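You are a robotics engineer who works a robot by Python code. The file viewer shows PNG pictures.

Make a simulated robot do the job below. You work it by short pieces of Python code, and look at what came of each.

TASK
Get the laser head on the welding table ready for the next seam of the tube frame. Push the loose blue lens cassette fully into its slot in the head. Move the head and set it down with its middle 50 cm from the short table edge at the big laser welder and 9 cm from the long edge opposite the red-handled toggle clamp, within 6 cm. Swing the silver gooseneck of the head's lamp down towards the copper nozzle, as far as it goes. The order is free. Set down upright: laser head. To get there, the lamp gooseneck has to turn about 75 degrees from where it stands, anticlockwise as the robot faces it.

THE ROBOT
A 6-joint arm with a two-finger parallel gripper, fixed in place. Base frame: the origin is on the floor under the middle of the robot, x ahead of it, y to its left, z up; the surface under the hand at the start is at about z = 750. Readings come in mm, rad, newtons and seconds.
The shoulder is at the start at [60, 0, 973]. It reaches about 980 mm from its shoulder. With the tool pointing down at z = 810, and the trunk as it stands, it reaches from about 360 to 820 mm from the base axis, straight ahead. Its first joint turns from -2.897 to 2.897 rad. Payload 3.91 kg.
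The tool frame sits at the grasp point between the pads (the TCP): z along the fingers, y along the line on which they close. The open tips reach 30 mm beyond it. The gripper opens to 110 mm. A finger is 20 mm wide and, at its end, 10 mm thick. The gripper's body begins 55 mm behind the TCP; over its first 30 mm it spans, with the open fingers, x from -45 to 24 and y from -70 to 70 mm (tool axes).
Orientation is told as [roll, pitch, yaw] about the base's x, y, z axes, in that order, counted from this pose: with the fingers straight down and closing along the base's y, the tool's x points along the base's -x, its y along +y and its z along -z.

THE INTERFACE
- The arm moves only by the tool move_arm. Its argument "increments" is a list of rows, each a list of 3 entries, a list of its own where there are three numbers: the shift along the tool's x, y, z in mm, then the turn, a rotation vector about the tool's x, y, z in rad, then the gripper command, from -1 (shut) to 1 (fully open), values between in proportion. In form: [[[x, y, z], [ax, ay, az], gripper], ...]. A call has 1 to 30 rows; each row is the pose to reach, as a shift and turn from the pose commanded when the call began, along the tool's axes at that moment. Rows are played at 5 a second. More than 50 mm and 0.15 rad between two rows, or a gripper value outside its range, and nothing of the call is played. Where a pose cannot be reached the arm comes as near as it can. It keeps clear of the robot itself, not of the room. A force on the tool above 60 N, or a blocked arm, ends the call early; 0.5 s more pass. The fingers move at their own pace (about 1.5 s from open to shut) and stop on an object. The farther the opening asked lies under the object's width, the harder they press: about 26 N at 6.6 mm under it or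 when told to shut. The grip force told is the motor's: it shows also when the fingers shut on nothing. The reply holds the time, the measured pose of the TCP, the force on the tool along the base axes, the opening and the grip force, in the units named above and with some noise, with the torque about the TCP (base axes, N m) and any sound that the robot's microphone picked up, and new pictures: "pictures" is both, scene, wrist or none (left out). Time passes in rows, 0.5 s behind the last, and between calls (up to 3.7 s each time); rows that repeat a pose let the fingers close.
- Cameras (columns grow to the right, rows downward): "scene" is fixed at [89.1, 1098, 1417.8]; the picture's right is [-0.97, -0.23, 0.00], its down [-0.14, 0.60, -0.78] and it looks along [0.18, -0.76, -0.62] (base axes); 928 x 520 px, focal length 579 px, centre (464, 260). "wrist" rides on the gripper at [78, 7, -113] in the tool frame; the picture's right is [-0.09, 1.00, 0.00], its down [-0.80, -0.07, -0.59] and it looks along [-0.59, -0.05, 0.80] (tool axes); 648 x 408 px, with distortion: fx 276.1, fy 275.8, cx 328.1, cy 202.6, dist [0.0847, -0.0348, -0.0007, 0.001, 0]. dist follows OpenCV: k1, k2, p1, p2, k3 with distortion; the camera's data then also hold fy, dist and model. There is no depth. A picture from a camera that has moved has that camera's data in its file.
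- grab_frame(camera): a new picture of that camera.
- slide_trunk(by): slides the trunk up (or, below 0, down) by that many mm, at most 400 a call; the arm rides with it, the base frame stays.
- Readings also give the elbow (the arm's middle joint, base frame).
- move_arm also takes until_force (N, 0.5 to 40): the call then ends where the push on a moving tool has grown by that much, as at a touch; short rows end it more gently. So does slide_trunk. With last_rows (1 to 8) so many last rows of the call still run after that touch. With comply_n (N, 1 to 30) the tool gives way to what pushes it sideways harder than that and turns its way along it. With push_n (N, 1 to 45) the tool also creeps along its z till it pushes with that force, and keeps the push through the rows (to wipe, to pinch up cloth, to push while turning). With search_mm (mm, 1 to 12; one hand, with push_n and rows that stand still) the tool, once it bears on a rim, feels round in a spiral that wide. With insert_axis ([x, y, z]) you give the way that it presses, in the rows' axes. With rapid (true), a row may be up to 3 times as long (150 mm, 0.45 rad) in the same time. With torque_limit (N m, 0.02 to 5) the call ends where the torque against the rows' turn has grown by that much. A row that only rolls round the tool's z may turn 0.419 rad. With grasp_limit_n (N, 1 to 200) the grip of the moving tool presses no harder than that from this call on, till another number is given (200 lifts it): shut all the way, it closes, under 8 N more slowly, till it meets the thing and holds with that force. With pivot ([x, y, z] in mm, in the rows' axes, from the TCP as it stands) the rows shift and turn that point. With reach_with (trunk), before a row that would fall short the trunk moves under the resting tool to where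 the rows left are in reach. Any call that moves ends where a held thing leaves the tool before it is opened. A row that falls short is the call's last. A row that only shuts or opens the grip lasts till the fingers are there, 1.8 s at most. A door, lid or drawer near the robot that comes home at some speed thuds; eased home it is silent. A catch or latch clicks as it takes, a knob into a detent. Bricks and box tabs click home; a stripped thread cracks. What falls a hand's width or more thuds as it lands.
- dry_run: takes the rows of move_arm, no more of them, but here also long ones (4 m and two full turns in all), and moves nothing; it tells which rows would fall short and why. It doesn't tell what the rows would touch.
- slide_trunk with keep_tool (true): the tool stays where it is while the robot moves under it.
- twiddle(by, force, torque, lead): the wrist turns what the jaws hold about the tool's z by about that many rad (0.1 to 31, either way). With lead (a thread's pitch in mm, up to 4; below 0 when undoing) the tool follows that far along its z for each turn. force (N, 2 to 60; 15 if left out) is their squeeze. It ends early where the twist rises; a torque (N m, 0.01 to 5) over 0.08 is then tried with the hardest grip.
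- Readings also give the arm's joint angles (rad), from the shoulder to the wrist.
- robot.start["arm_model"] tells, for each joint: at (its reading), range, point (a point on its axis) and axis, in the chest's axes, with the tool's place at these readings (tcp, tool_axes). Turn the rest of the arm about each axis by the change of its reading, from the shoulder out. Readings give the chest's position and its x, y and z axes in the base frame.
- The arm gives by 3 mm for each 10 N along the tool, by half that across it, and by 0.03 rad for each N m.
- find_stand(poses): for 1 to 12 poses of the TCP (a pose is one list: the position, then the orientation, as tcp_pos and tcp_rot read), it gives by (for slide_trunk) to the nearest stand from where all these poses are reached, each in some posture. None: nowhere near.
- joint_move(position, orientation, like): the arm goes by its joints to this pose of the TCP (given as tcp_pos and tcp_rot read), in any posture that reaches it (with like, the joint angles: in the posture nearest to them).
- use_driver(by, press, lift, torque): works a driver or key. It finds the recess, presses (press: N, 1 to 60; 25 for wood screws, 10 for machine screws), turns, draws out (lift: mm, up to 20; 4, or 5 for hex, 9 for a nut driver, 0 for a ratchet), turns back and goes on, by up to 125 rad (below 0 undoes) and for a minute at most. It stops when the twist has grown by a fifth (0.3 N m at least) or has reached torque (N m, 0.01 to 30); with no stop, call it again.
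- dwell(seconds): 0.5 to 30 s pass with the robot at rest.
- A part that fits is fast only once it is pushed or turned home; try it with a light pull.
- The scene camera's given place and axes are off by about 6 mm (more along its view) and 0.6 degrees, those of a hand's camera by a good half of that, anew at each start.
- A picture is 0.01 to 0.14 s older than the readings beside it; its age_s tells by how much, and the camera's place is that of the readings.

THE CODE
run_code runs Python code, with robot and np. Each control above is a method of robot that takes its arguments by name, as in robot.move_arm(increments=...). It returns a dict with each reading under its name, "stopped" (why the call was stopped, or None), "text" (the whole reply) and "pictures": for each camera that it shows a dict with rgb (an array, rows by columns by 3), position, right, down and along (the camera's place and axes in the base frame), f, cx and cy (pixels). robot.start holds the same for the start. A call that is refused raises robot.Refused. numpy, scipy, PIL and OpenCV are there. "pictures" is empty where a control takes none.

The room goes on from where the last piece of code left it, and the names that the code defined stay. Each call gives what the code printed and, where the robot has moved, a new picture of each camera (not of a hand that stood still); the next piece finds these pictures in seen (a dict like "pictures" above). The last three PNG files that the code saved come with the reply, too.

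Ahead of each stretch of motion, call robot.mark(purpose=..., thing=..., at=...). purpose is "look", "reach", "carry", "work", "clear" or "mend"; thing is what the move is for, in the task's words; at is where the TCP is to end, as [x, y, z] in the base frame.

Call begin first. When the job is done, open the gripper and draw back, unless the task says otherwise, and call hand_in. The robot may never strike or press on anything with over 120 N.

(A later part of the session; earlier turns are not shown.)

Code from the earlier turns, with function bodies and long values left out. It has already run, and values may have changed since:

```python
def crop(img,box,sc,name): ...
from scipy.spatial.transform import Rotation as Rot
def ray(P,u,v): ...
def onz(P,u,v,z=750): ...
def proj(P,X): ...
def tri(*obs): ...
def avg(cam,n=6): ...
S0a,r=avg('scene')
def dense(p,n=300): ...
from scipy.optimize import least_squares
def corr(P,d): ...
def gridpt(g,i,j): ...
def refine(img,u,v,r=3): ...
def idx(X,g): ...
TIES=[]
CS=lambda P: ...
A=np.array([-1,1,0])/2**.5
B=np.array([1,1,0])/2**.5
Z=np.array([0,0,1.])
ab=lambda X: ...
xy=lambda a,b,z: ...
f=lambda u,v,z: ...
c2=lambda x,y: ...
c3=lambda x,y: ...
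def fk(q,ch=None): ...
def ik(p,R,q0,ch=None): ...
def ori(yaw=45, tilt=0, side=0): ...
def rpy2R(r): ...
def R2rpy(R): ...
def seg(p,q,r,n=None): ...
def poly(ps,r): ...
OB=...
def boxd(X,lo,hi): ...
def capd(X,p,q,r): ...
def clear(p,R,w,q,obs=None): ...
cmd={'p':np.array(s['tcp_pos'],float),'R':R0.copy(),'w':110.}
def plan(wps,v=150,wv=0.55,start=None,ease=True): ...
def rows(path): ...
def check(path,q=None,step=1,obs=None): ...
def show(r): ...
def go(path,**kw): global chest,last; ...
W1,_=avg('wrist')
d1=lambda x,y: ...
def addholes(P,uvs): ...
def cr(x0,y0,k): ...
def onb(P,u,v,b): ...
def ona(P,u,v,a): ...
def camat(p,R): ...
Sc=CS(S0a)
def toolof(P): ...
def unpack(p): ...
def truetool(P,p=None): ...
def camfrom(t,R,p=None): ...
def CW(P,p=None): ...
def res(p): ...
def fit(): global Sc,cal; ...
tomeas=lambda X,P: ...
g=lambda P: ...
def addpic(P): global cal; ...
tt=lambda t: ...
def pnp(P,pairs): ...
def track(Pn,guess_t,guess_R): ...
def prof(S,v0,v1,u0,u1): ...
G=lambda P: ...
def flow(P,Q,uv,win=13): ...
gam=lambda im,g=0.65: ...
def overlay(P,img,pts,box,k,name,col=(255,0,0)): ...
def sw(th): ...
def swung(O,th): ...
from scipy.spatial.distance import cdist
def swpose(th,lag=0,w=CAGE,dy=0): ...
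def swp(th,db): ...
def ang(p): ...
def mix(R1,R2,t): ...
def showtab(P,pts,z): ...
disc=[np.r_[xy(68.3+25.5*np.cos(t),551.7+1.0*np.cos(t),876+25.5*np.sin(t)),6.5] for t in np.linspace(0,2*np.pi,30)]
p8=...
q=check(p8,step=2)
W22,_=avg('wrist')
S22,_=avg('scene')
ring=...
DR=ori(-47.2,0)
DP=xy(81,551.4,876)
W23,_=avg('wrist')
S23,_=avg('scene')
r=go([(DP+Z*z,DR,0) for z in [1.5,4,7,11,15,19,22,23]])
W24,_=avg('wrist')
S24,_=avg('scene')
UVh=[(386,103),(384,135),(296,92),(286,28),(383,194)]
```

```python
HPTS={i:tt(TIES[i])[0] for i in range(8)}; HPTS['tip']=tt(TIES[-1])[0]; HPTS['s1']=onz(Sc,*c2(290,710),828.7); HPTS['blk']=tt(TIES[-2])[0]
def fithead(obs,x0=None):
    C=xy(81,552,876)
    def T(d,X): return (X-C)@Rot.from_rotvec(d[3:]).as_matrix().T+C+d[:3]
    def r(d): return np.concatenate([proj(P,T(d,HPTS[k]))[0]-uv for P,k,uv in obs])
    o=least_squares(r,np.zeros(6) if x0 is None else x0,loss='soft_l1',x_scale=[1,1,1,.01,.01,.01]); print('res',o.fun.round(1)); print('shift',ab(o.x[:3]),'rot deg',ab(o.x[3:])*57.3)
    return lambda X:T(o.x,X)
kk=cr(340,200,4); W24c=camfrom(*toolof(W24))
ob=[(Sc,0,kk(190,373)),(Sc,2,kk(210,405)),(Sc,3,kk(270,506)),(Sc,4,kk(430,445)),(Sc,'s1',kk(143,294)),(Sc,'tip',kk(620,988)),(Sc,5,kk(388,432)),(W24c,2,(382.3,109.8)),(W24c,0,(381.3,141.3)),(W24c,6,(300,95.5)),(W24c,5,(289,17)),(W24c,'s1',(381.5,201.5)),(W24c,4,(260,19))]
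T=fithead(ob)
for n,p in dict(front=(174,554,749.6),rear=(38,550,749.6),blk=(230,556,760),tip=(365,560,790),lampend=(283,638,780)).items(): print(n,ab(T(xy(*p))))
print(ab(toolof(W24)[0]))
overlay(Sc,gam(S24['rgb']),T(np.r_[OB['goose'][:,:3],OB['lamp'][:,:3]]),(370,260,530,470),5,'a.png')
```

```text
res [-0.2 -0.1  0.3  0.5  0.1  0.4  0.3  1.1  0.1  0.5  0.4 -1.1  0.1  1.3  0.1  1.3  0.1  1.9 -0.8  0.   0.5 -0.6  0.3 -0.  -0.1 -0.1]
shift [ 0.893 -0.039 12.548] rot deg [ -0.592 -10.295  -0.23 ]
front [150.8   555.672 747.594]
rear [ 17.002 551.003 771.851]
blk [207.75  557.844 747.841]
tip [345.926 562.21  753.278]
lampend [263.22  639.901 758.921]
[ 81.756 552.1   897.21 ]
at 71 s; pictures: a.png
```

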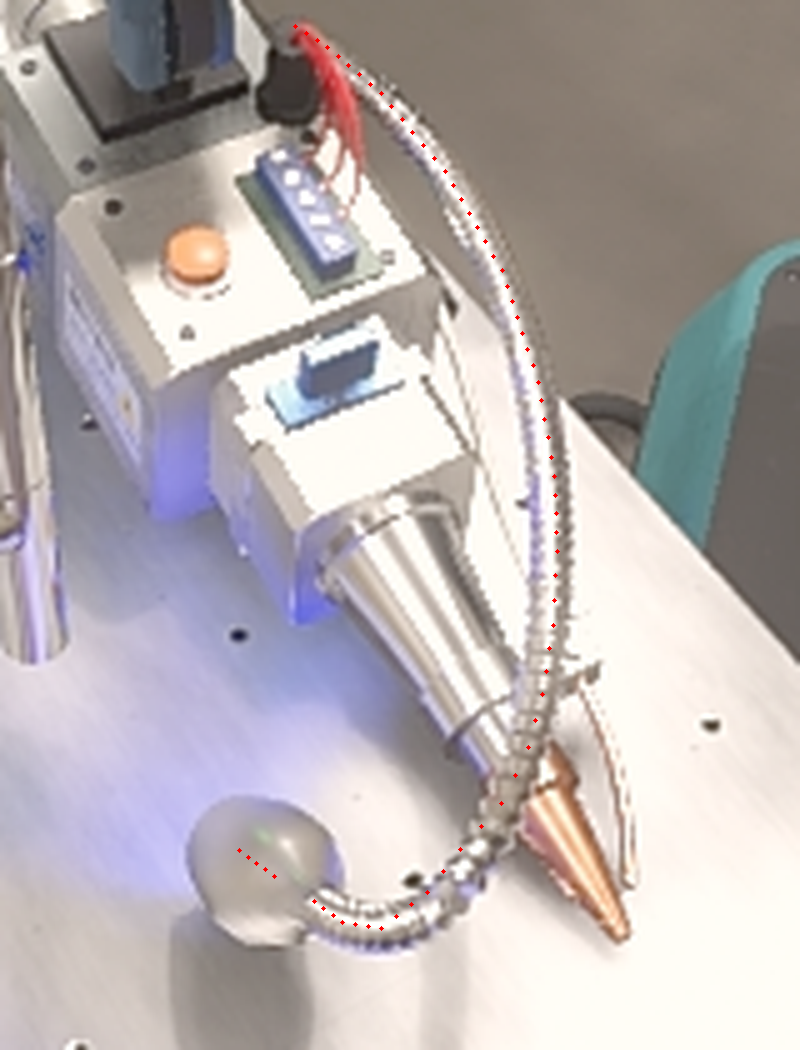

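```python
E0=xy(151,555,749.6+1.3); P0=cmd['p'].copy(); Q0=cmd['R'].copy()
def lev(th,da,dz=0,db=0,w=0):
    R=sw(-th); return (E0+R@(P0-E0)+A*da+Z*dz+B*db,R@Q0,w)
print(ab(lev(9,0)[0]))
robot.mark(purpose='mend',thing='laser head',at=lev(9,-12,-1.2)[0].tolist())
pa=[lev(9*u,-12*u*u,-1.2*min(1,3*u)) for u in [0.06,0.18,0.34,0.52,0.7,0.85,0.95,1]]
r=go(pa)
W25,_=avg('wrist'); S25,_=avg('scene')
UVh=[(382.3,109.8),(381.3,141.3),(300,95.5),(289,17),(381.5,201.5)]
print(flow(W24,W25,UVh).T)
crop(gam(S25['rgb']),(320,190,520,450),4,'b.png')
```

```text
[ 58.713 550.505 886.212]
t 73.3 stop None ab [ 48.7 551.9 886.5] cmd [ 46.7 550.5 885. ] rot [0.001, 0.161, -0.822] F [  3.1   0.1 -15.3] M [-0.13  0.01 -0.07] w 12.0 25.9 chest 972.9
    joints allow a turn about the tool's z of: [1.396, -4.538]
[[-0.268 -0.195 -0.528  0.828 12.809]
 [ 1.246  0.997  0.972  1.872 -2.393]]
at 73 s; pictures: scene, wrist, b.png
```

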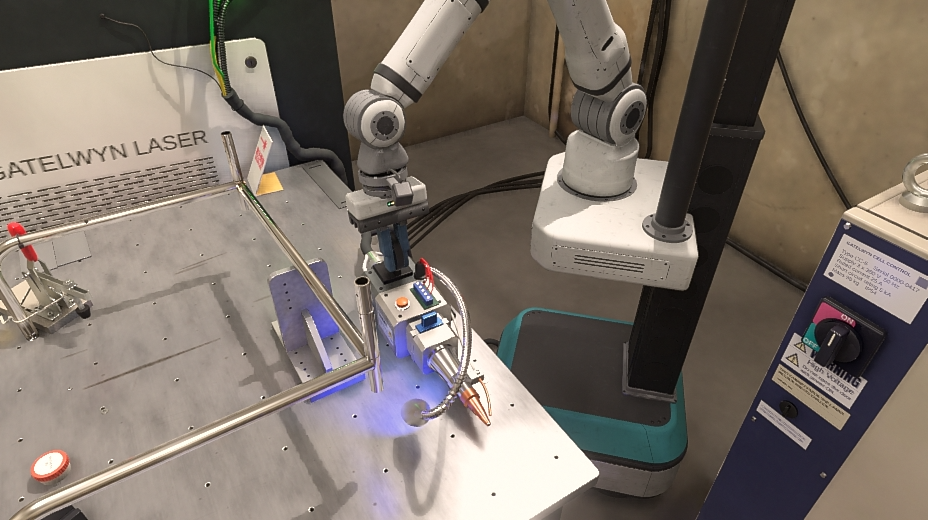

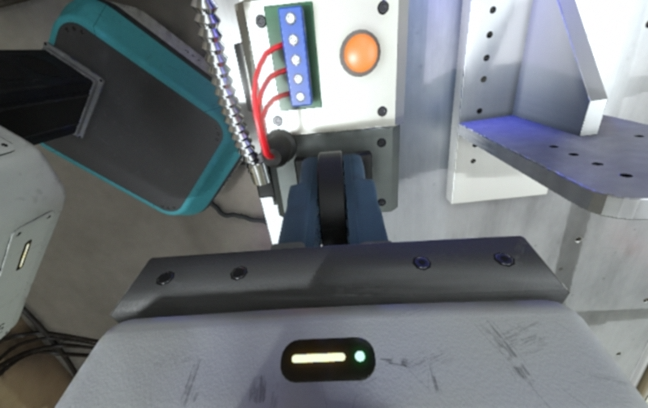

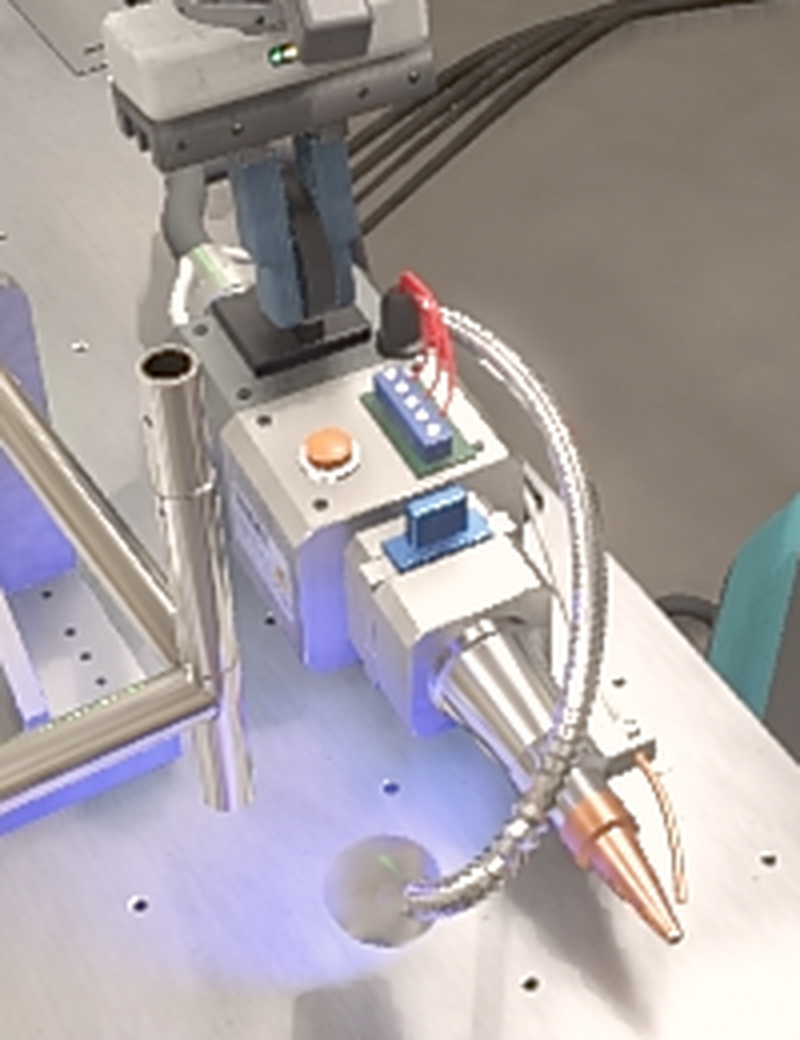

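```python
kk=cr(320,190,4); W25c=camfrom(*toolof(W25))
ob=[(Sc,0,kk(245,394)),(Sc,2,kk(265,419)),(Sc,3,kk(321,504)),(Sc,4,kk(478,446)),(Sc,'s1',kk(201,330)),(Sc,'tip',kk(676,937)),(Sc,5,kk(435,428)),(W25c,2,(382.0,111)),(W25c,0,(381.1,142.3)),(W25c,6,(299.5,96.5)),(W25c,5,(289.8,18.8)),(W25c,'s1',(381.5,202)),(W25c,4,(261,20.5))]
T=fithead(ob); mid=ab(T(xy(163,554,790))); print('middle',mid)
rem=-25-mid[0]; print('to go',rem)
endp=lev(9,-12+rem,-1.2,-1.0)
p9=plan([endp],v=55)
for i in range(0,len(p9),4):
    sh=p9[i][0]-cmd['p']; O=np.r_[OB['goose'],OB['lamp']]
    print(int((cdist(T(O[:,:3])+sh,OB['frame'][:,:3])-O[:,3:]-OB['frame'][:,3]).min()),end=' ')
q=check(p9,step=5,obs={'frame':OB['frame']})
if -165<rem<-145 and ab(T(xy(283,638,780)))[2]>772:
    robot.mark(purpose='carry',thing='laser head',at=endp[0].tolist())
    r=go(p9)
    W26,_=avg('wrist'); S26,_=avg('scene')
    print(flow(W25,W26,UVh).T)
    crop(gam(S26['rgb']),(290,150,470,380),5,'b.png')
```

```text
res [ 0.3 -0.4  0.4  0.1  0.5 -0.2  0.9  0.5  0.5 -0.2  0.7 -1.6  0.4  0.9 -0.   0.7 -0.1  1.3  0.1 -0.8  0.6 -0.7  0.1 -0.1  0.6  0.5]
shift [-32.429  -2.36    1.812] rot deg [-1.077 -1.872 -0.341]
middle [127.701 553.761 789.238]
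to go -152.70095824108785
47 34 38 59 60 0 [ 45. 550. 885.] 0 [-0.89  0.47  1.86  0.22  0.81  1.57] err0 {'frame': ('body', 72)}
5 [ -3. 550. 885.] 0 [-0.8   0.46  1.87  0.22  0.82  1.48] err0 {'frame': ('body', 75)}
10 [-56. 550. 885.] 0 [-0.7   0.46  1.86  0.21  0.83  1.37] err0 {'frame': ('body', 78)}
15 [-104.  550.  885.] 0 [-0.6   0.48  1.84  0.21  0.86  1.29] err0 {'frame': ('body', 80)}
16 [-106.  550.  885.] 0 [-0.6   0.48  1.84  0.21  0.86  1.29] err0 {'frame': ('body', 80)}
t 76.9 stop None ab [-104.2  550.1  884.1] cmd [-106.   549.5  885. ] rot [0.001, 0.171, -0.829] F [  4.   -0.1 -11.5] M [-0.3   0.4  -0.25] w 11.7 26.2 chest 972.9
    joints allow a turn about the tool's z of: [1.571, -4.189]
[[-0.279  0.255 -0.419 -0.474  0.118]
 [-1.182 -1.342 -1.421 -1.868 -1.257]]
at 77 s; pictures: scene, wrist, b.png
```

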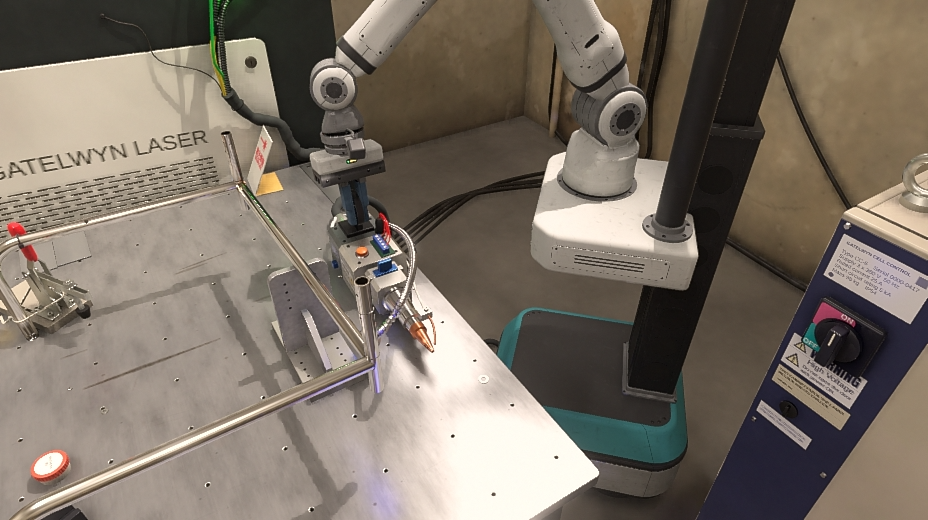

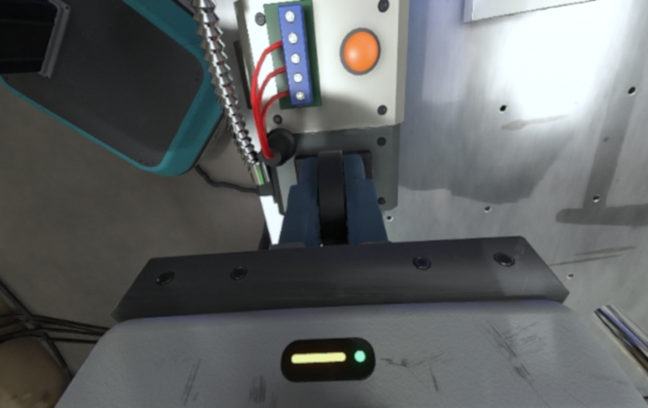

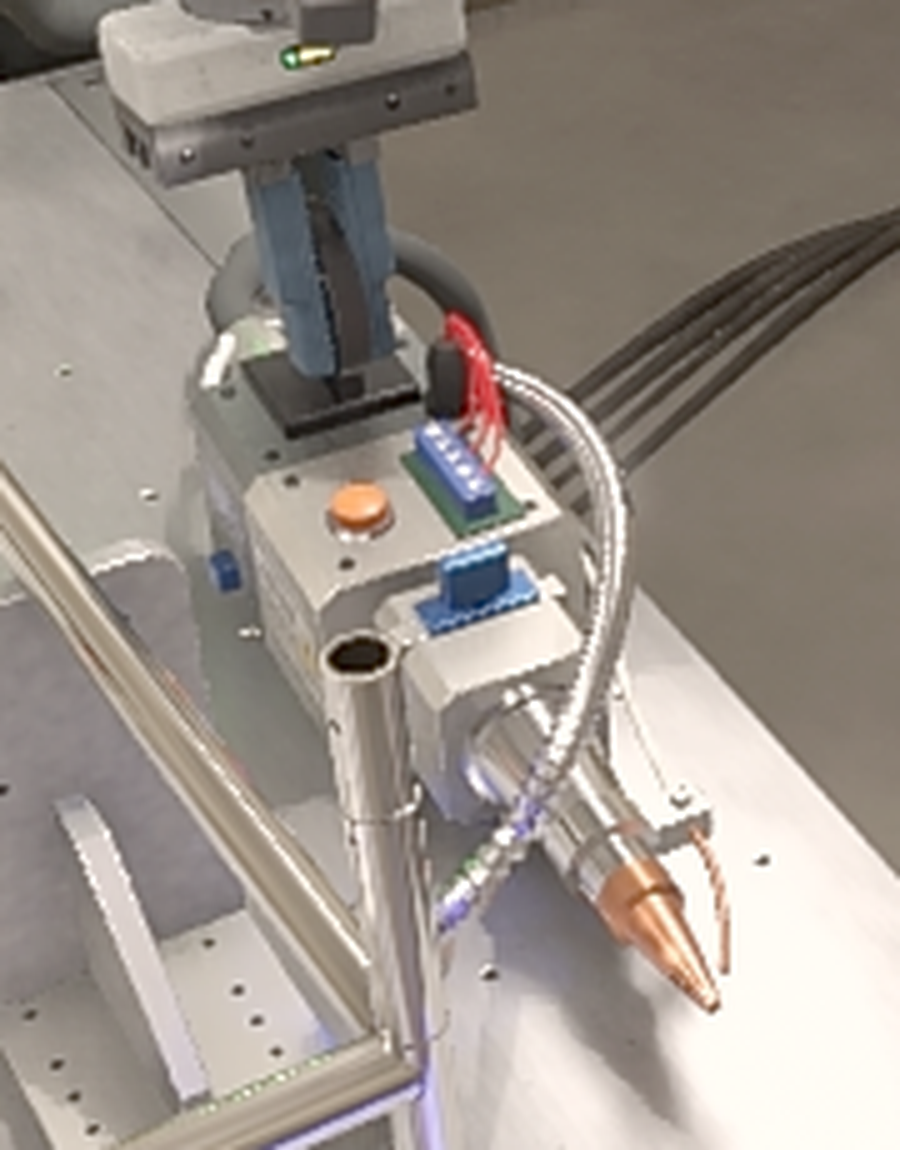

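```python
kk=cr(290,150,5); W26c=camfrom(*toolof(W26))
ob=[(Sc,0,kk(273,455)),(Sc,2,kk(292,481)),(Sc,3,kk(347,563)),(Sc,4,kk(529,506)),(Sc,'s1',kk(227,392)),(Sc,'tip',kk(712,1004)),(Sc,5,kk(481,486)),(W26c,2,(381.7,109.8)),(W26c,0,(381.3,141)),(W26c,6,(299.1,95.1)),(W26c,5,(289.3,17)),(W26c,'s1',(381.6,200.8)),(W26c,4,(260.5,19))]
T=fithead(ob,np.r_[xy(-188,0,0),0,0,0])
for n,p in dict(outline=(163,554,790),housing=(106,552,790),with_lamp=(166,571,790)).items():
    m=ab(T(xy(*p))); print(n,'from short edge',m[0]+546,'from long edge',m[1]-465)
print('washer',ab(onz(CW(W1),*d1(803,32),750.5)),ab(onz(Sc,483.5,378.5,750.5)))
print('rear',ab(T(xy(38,550,749.6))),'front',ab(T(xy(174,554,749.6))))
```

```text
res [ 0.  -0.   0.2 -0.1  0.2  0.   0.6  0.9  0.6 -0.1  0.8 -0.7 -0.5  0.3  0.3  0.5 -0.2  1.3 -0.  -0.5  0.1 -0.6  0.1 -0.2  0.3  0.3]
shift [-183.323   -2.88    -0.037] rot deg [-1.705 -0.855 -0.516]
outline from short edge 524.3522618843994 from long edge 89.4283280055472
housing from short edge 467.37848059857134 from long edge 86.90343229018981
with_lamp from short edge 527.2025161020252 from long edge 106.44779245354471
washer [238.247 508.605 750.5  ] [237.677 507.876 750.5  ]
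rear [-147.202  550.476  750.209] front [-11.257 555.729 748.318]
at 77 s; pictures: none, as the robot has not moved
```

```python
pc=cmd['p'].copy(); Rc=cmd['R'].copy()
dn=pc-Z*3.6+A*0.6
r=go([(pc+(dn-pc)*u,sw(-0.6*u)@Rc,0) for u in (0.3,0.65,0.9,1)])
if abs(r['contact_force'][2])<8:
    Rc=cmd['R'].copy(); up=dn-Rc[:,2]*75
    fin=xy(-135,520,1060)
    robot.mark(purpose='clear',thing='laser head',at=fin.tolist())
    r=go([(dn,Rc,25),(dn,Rc,25)])
    if r['width']>21 and np.linalg.norm(r['contact_force'])<3:
        p10=plan([(dn-Rc[:,2]*35,Rc,25),(up,Rc,25),(fin,ori(-47.2,-22),110)],v=100)
        q=check(p10,step=3,obs={'frame':OB['frame']})
        r=go(p10)
W27,_=avg('wrist'); S27,_=avg('scene')
crop(gam(S27['rgb']),(290,170,470,400),5,'b.png'); crop(W27['rgb'],(150,0,550,260),3.5,'a.png')
```

```text
t 78.1 stop None ab [-104.7  551.5  882.7] cmd [-105.4  549.5  881.4] rot [0.001, 0.174, -0.827] F [-0.6 -3.  -1.5] M [ 0.01  0.29 -0.1 ] w 12.0 26.3 chest 973.3
    joints allow a turn about the tool's z of: [1.745, -4.189]
t 80.0 stop None ab [-104.8  551.7  882.5] cmd [-105.4  549.5  881.4] rot [0.001, 0.175, -0.827] F [-0.1 -0.3  0.5] M [-0.   -0.01  0.01] w 25.0 0.1 chest 973.2
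    mean force: [-0.67, -0.35, -1.91]
    joints allow a turn about the tool's z of: [1.745, -4.189]
0 [-106.  549.  885.] 25 [-0.59  0.48  1.84  0.22  0.86  1.27] err0 {'frame': ('body', 81)}
3 [-114.  549.  934.] 25 [-0.58  0.41  1.79  0.2   0.98  1.29] err0 {'frame': ('body', 86)}
6 [-124.  545.  991.] 36 [-0.55  0.35  1.72  0.21  1.12  1.27] err0 {'frame': ('body', 90)}
9 [-133.  527. 1046.] 90 [-0.47  0.29  1.67  0.33  1.29  1.18] err0 {'frame': ('body', 118)}
11 [-135.  520. 1060.] 110 [-0.44  0.28  1.66  0.38  1.34  1.15] err0 {'frame': ('fing', 123)}
t 82.8 stop None ab [-134.6  520.9 1059.6] cmd [-135.  520. 1060.] rot [0.001, 0.382, -0.822] F [ 0.2 -0.1 -0.4] M [ 0.    0.   -0.02] w 110.3 0.0 chest 973.2
    joints allow a turn about the tool's z of: [1.745, -4.014]
at 83 s; pictures: scene, wrist, b.png, a.png
```

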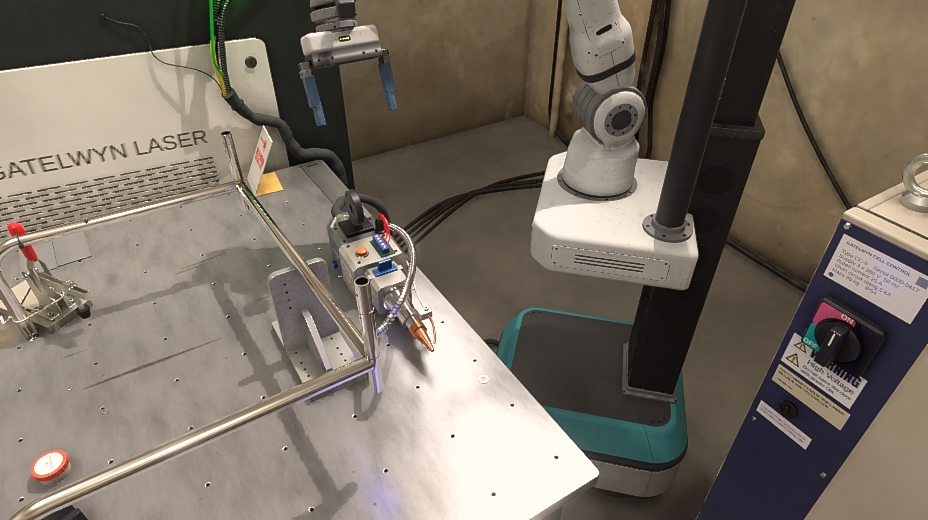

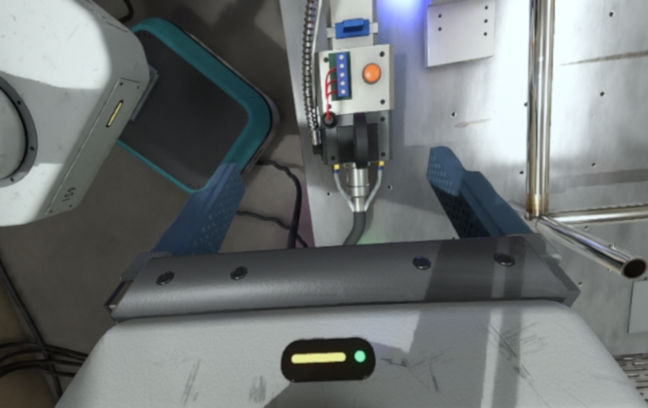

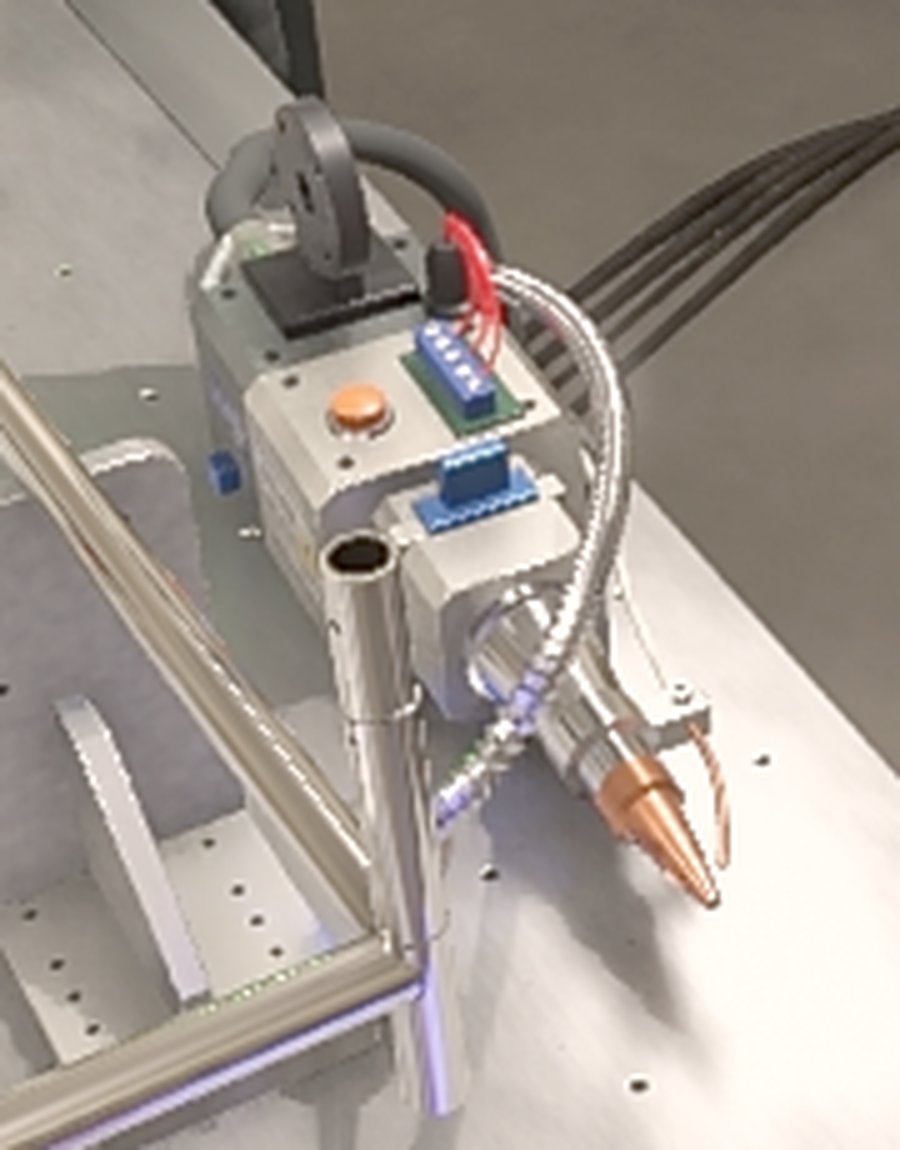

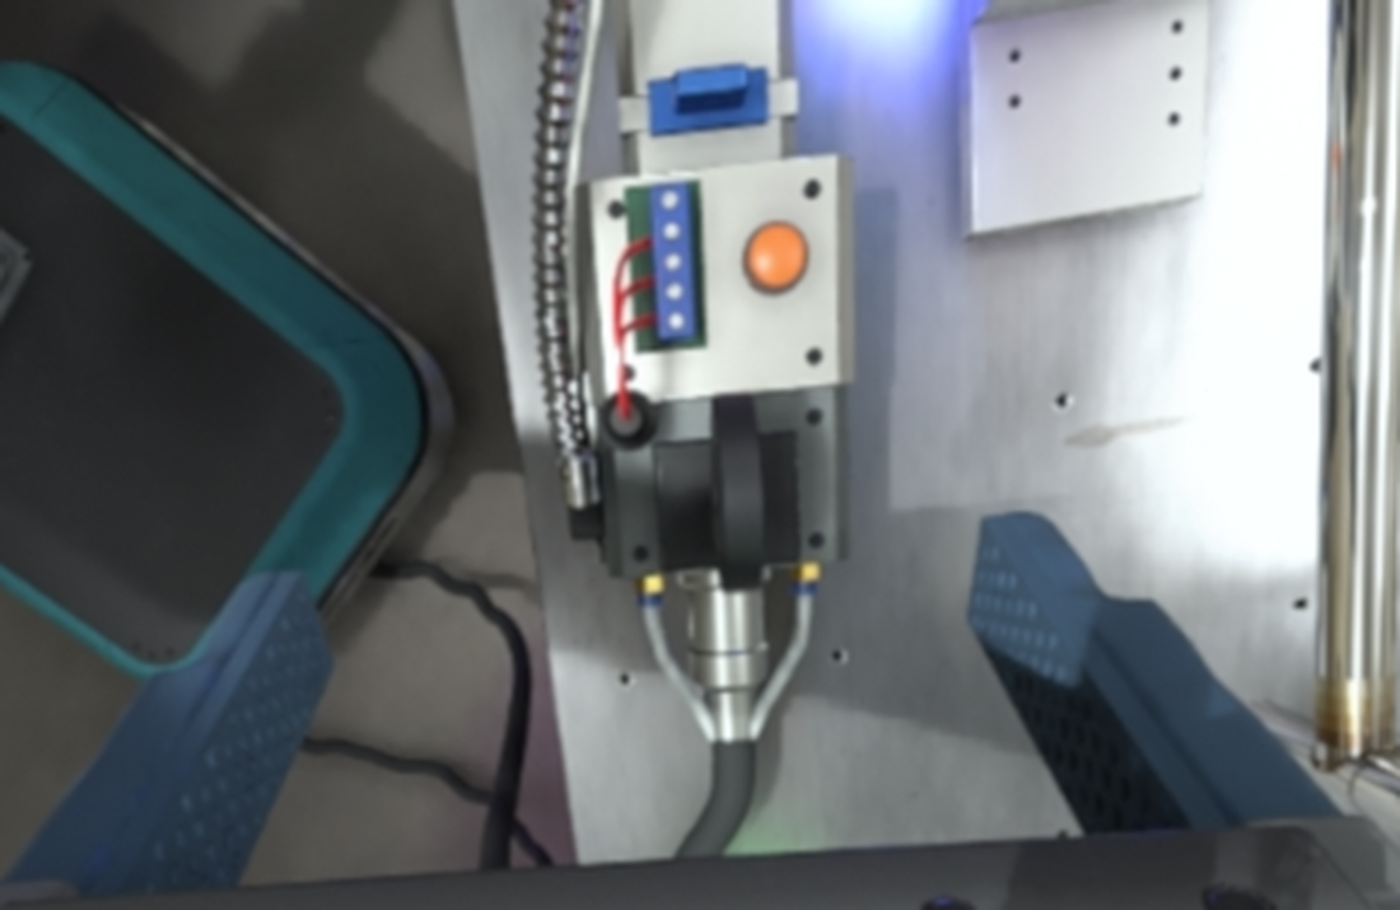

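```python
kk=cr(290,170,5); kw=cr(150,0,3.5); W27c=camfrom(*toolof(W27))
ob=[(Sc,0,kk(272,356)),(Sc,2,kk(290,381)),(Sc,3,kk(345,462)),(Sc,4,kk(528,406)),(Sc,'s1',kk(227,293)),(Sc,1,kk(400,243)),(Sc,'tip',kk(711,901)),(W27c,2,kw(813,356)),(W27c,0,kw(814,417)),(W27c,3,kw(812,189)),(W27c,4,kw(616,209)),(W27c,'s1',kw(815,540)),(W27c,1,kw(641,553)),(W27c,5,kw(670,200)),(W27c,6,kw(676,321))]
T=fithead(ob,np.r_[xy(-188,0,0),0,0,0])
for n,p in dict(outline=(163,554,790),housing=(106,552,790)).items():
    m=ab(T(xy(*p))); print(n,'from short edge',round(m[0]+546),'from long edge',round(m[1]-465))
print('tab top',ab(tri((Sc,*kk(474,455)),(W27c,*kw(712,78)))[0]),'expected',ab(T(xy(194.7,555.2,843.6))))
overlay(Sc,gam(S27['rgb']),T(np.r_[OB['goose'][:,:3],OB['lamp'][:,:3]]),(340,200,450,360),6,'a.png')
overlay(Sc,gam(S22['rgb']),np.r_[OB['goose'][:,:3],OB['lamp'][:,:3]],(400,260,520,450),5,'b.png')
print('others',flow(S0a,S27,[(50,465),(16,230),(362,282),(226,134),(262,155),(285,290)]).T)
```

```text
res [-0.  -0.2  0.3  0.   0.2  0.3  0.5  0.5  0.4 -0.2  0.6  0.3  0.5 -0.3  0.7  0.4  0.3  0.7  0.4  0.3  0.1 -0.1  0.9  0.4 -0.4  0.1 -0.  -0.3 -0.1 -0.6]
shift [-183.307   -1.772    0.496] rot deg [-0.811 -0.702 -0.73 ]
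outline from short edge 525 from long edge 89
housing from short edge 468 from long edge 87
tab top [ 10.842 555.228 843.273] expected [ 10.934 555.342 842.764]
others [[ 0.006  0.002 -0.044  0.058 -0.045 -0.048]
 [ 0.009 -0.008 -0.26  -0.003 -0.032  0.115]]
at 83 s; pictures: a.png, b.png
```

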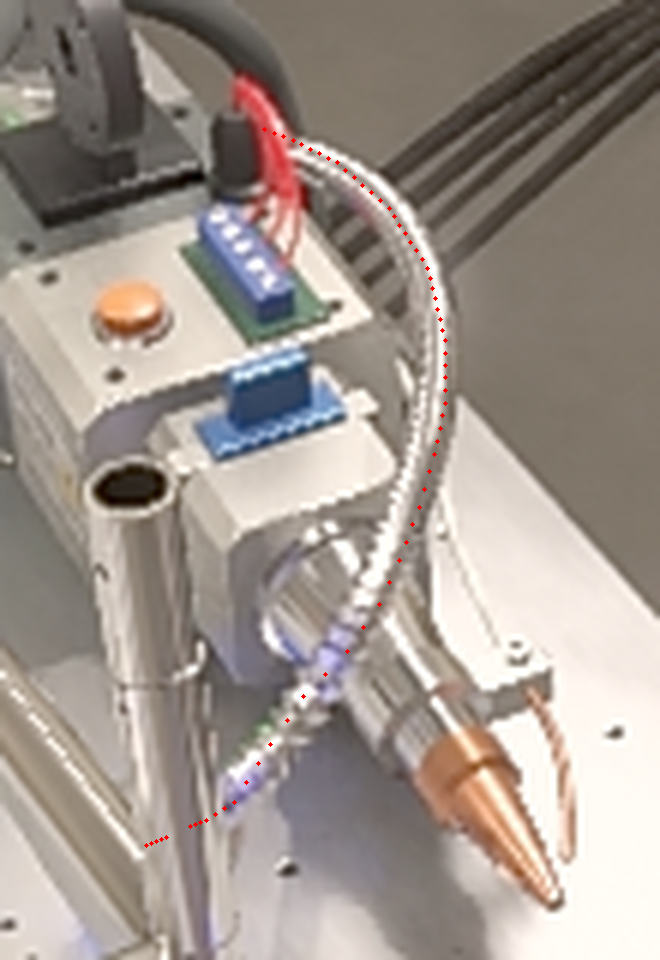

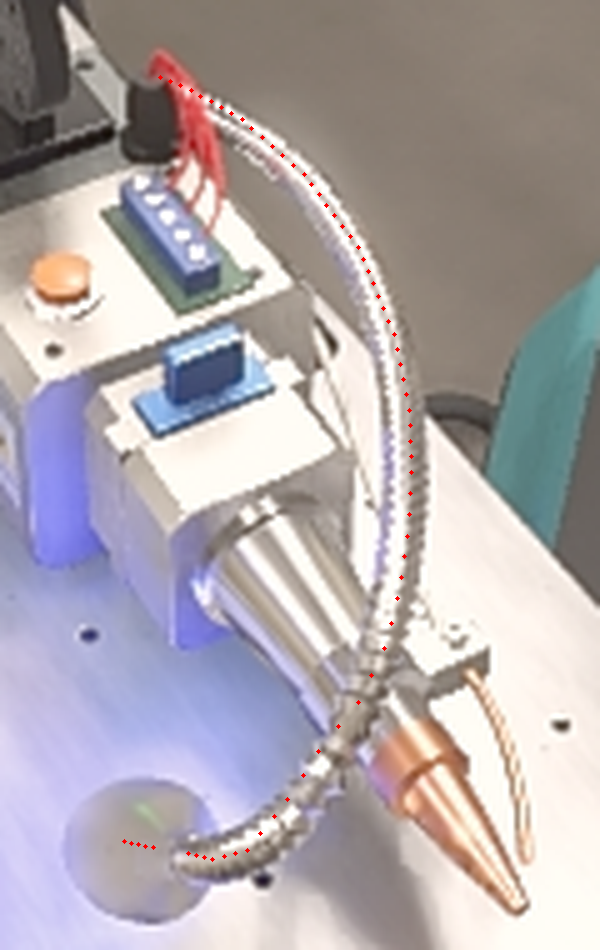

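Request:
hand_in()

```text
Handed in.
```

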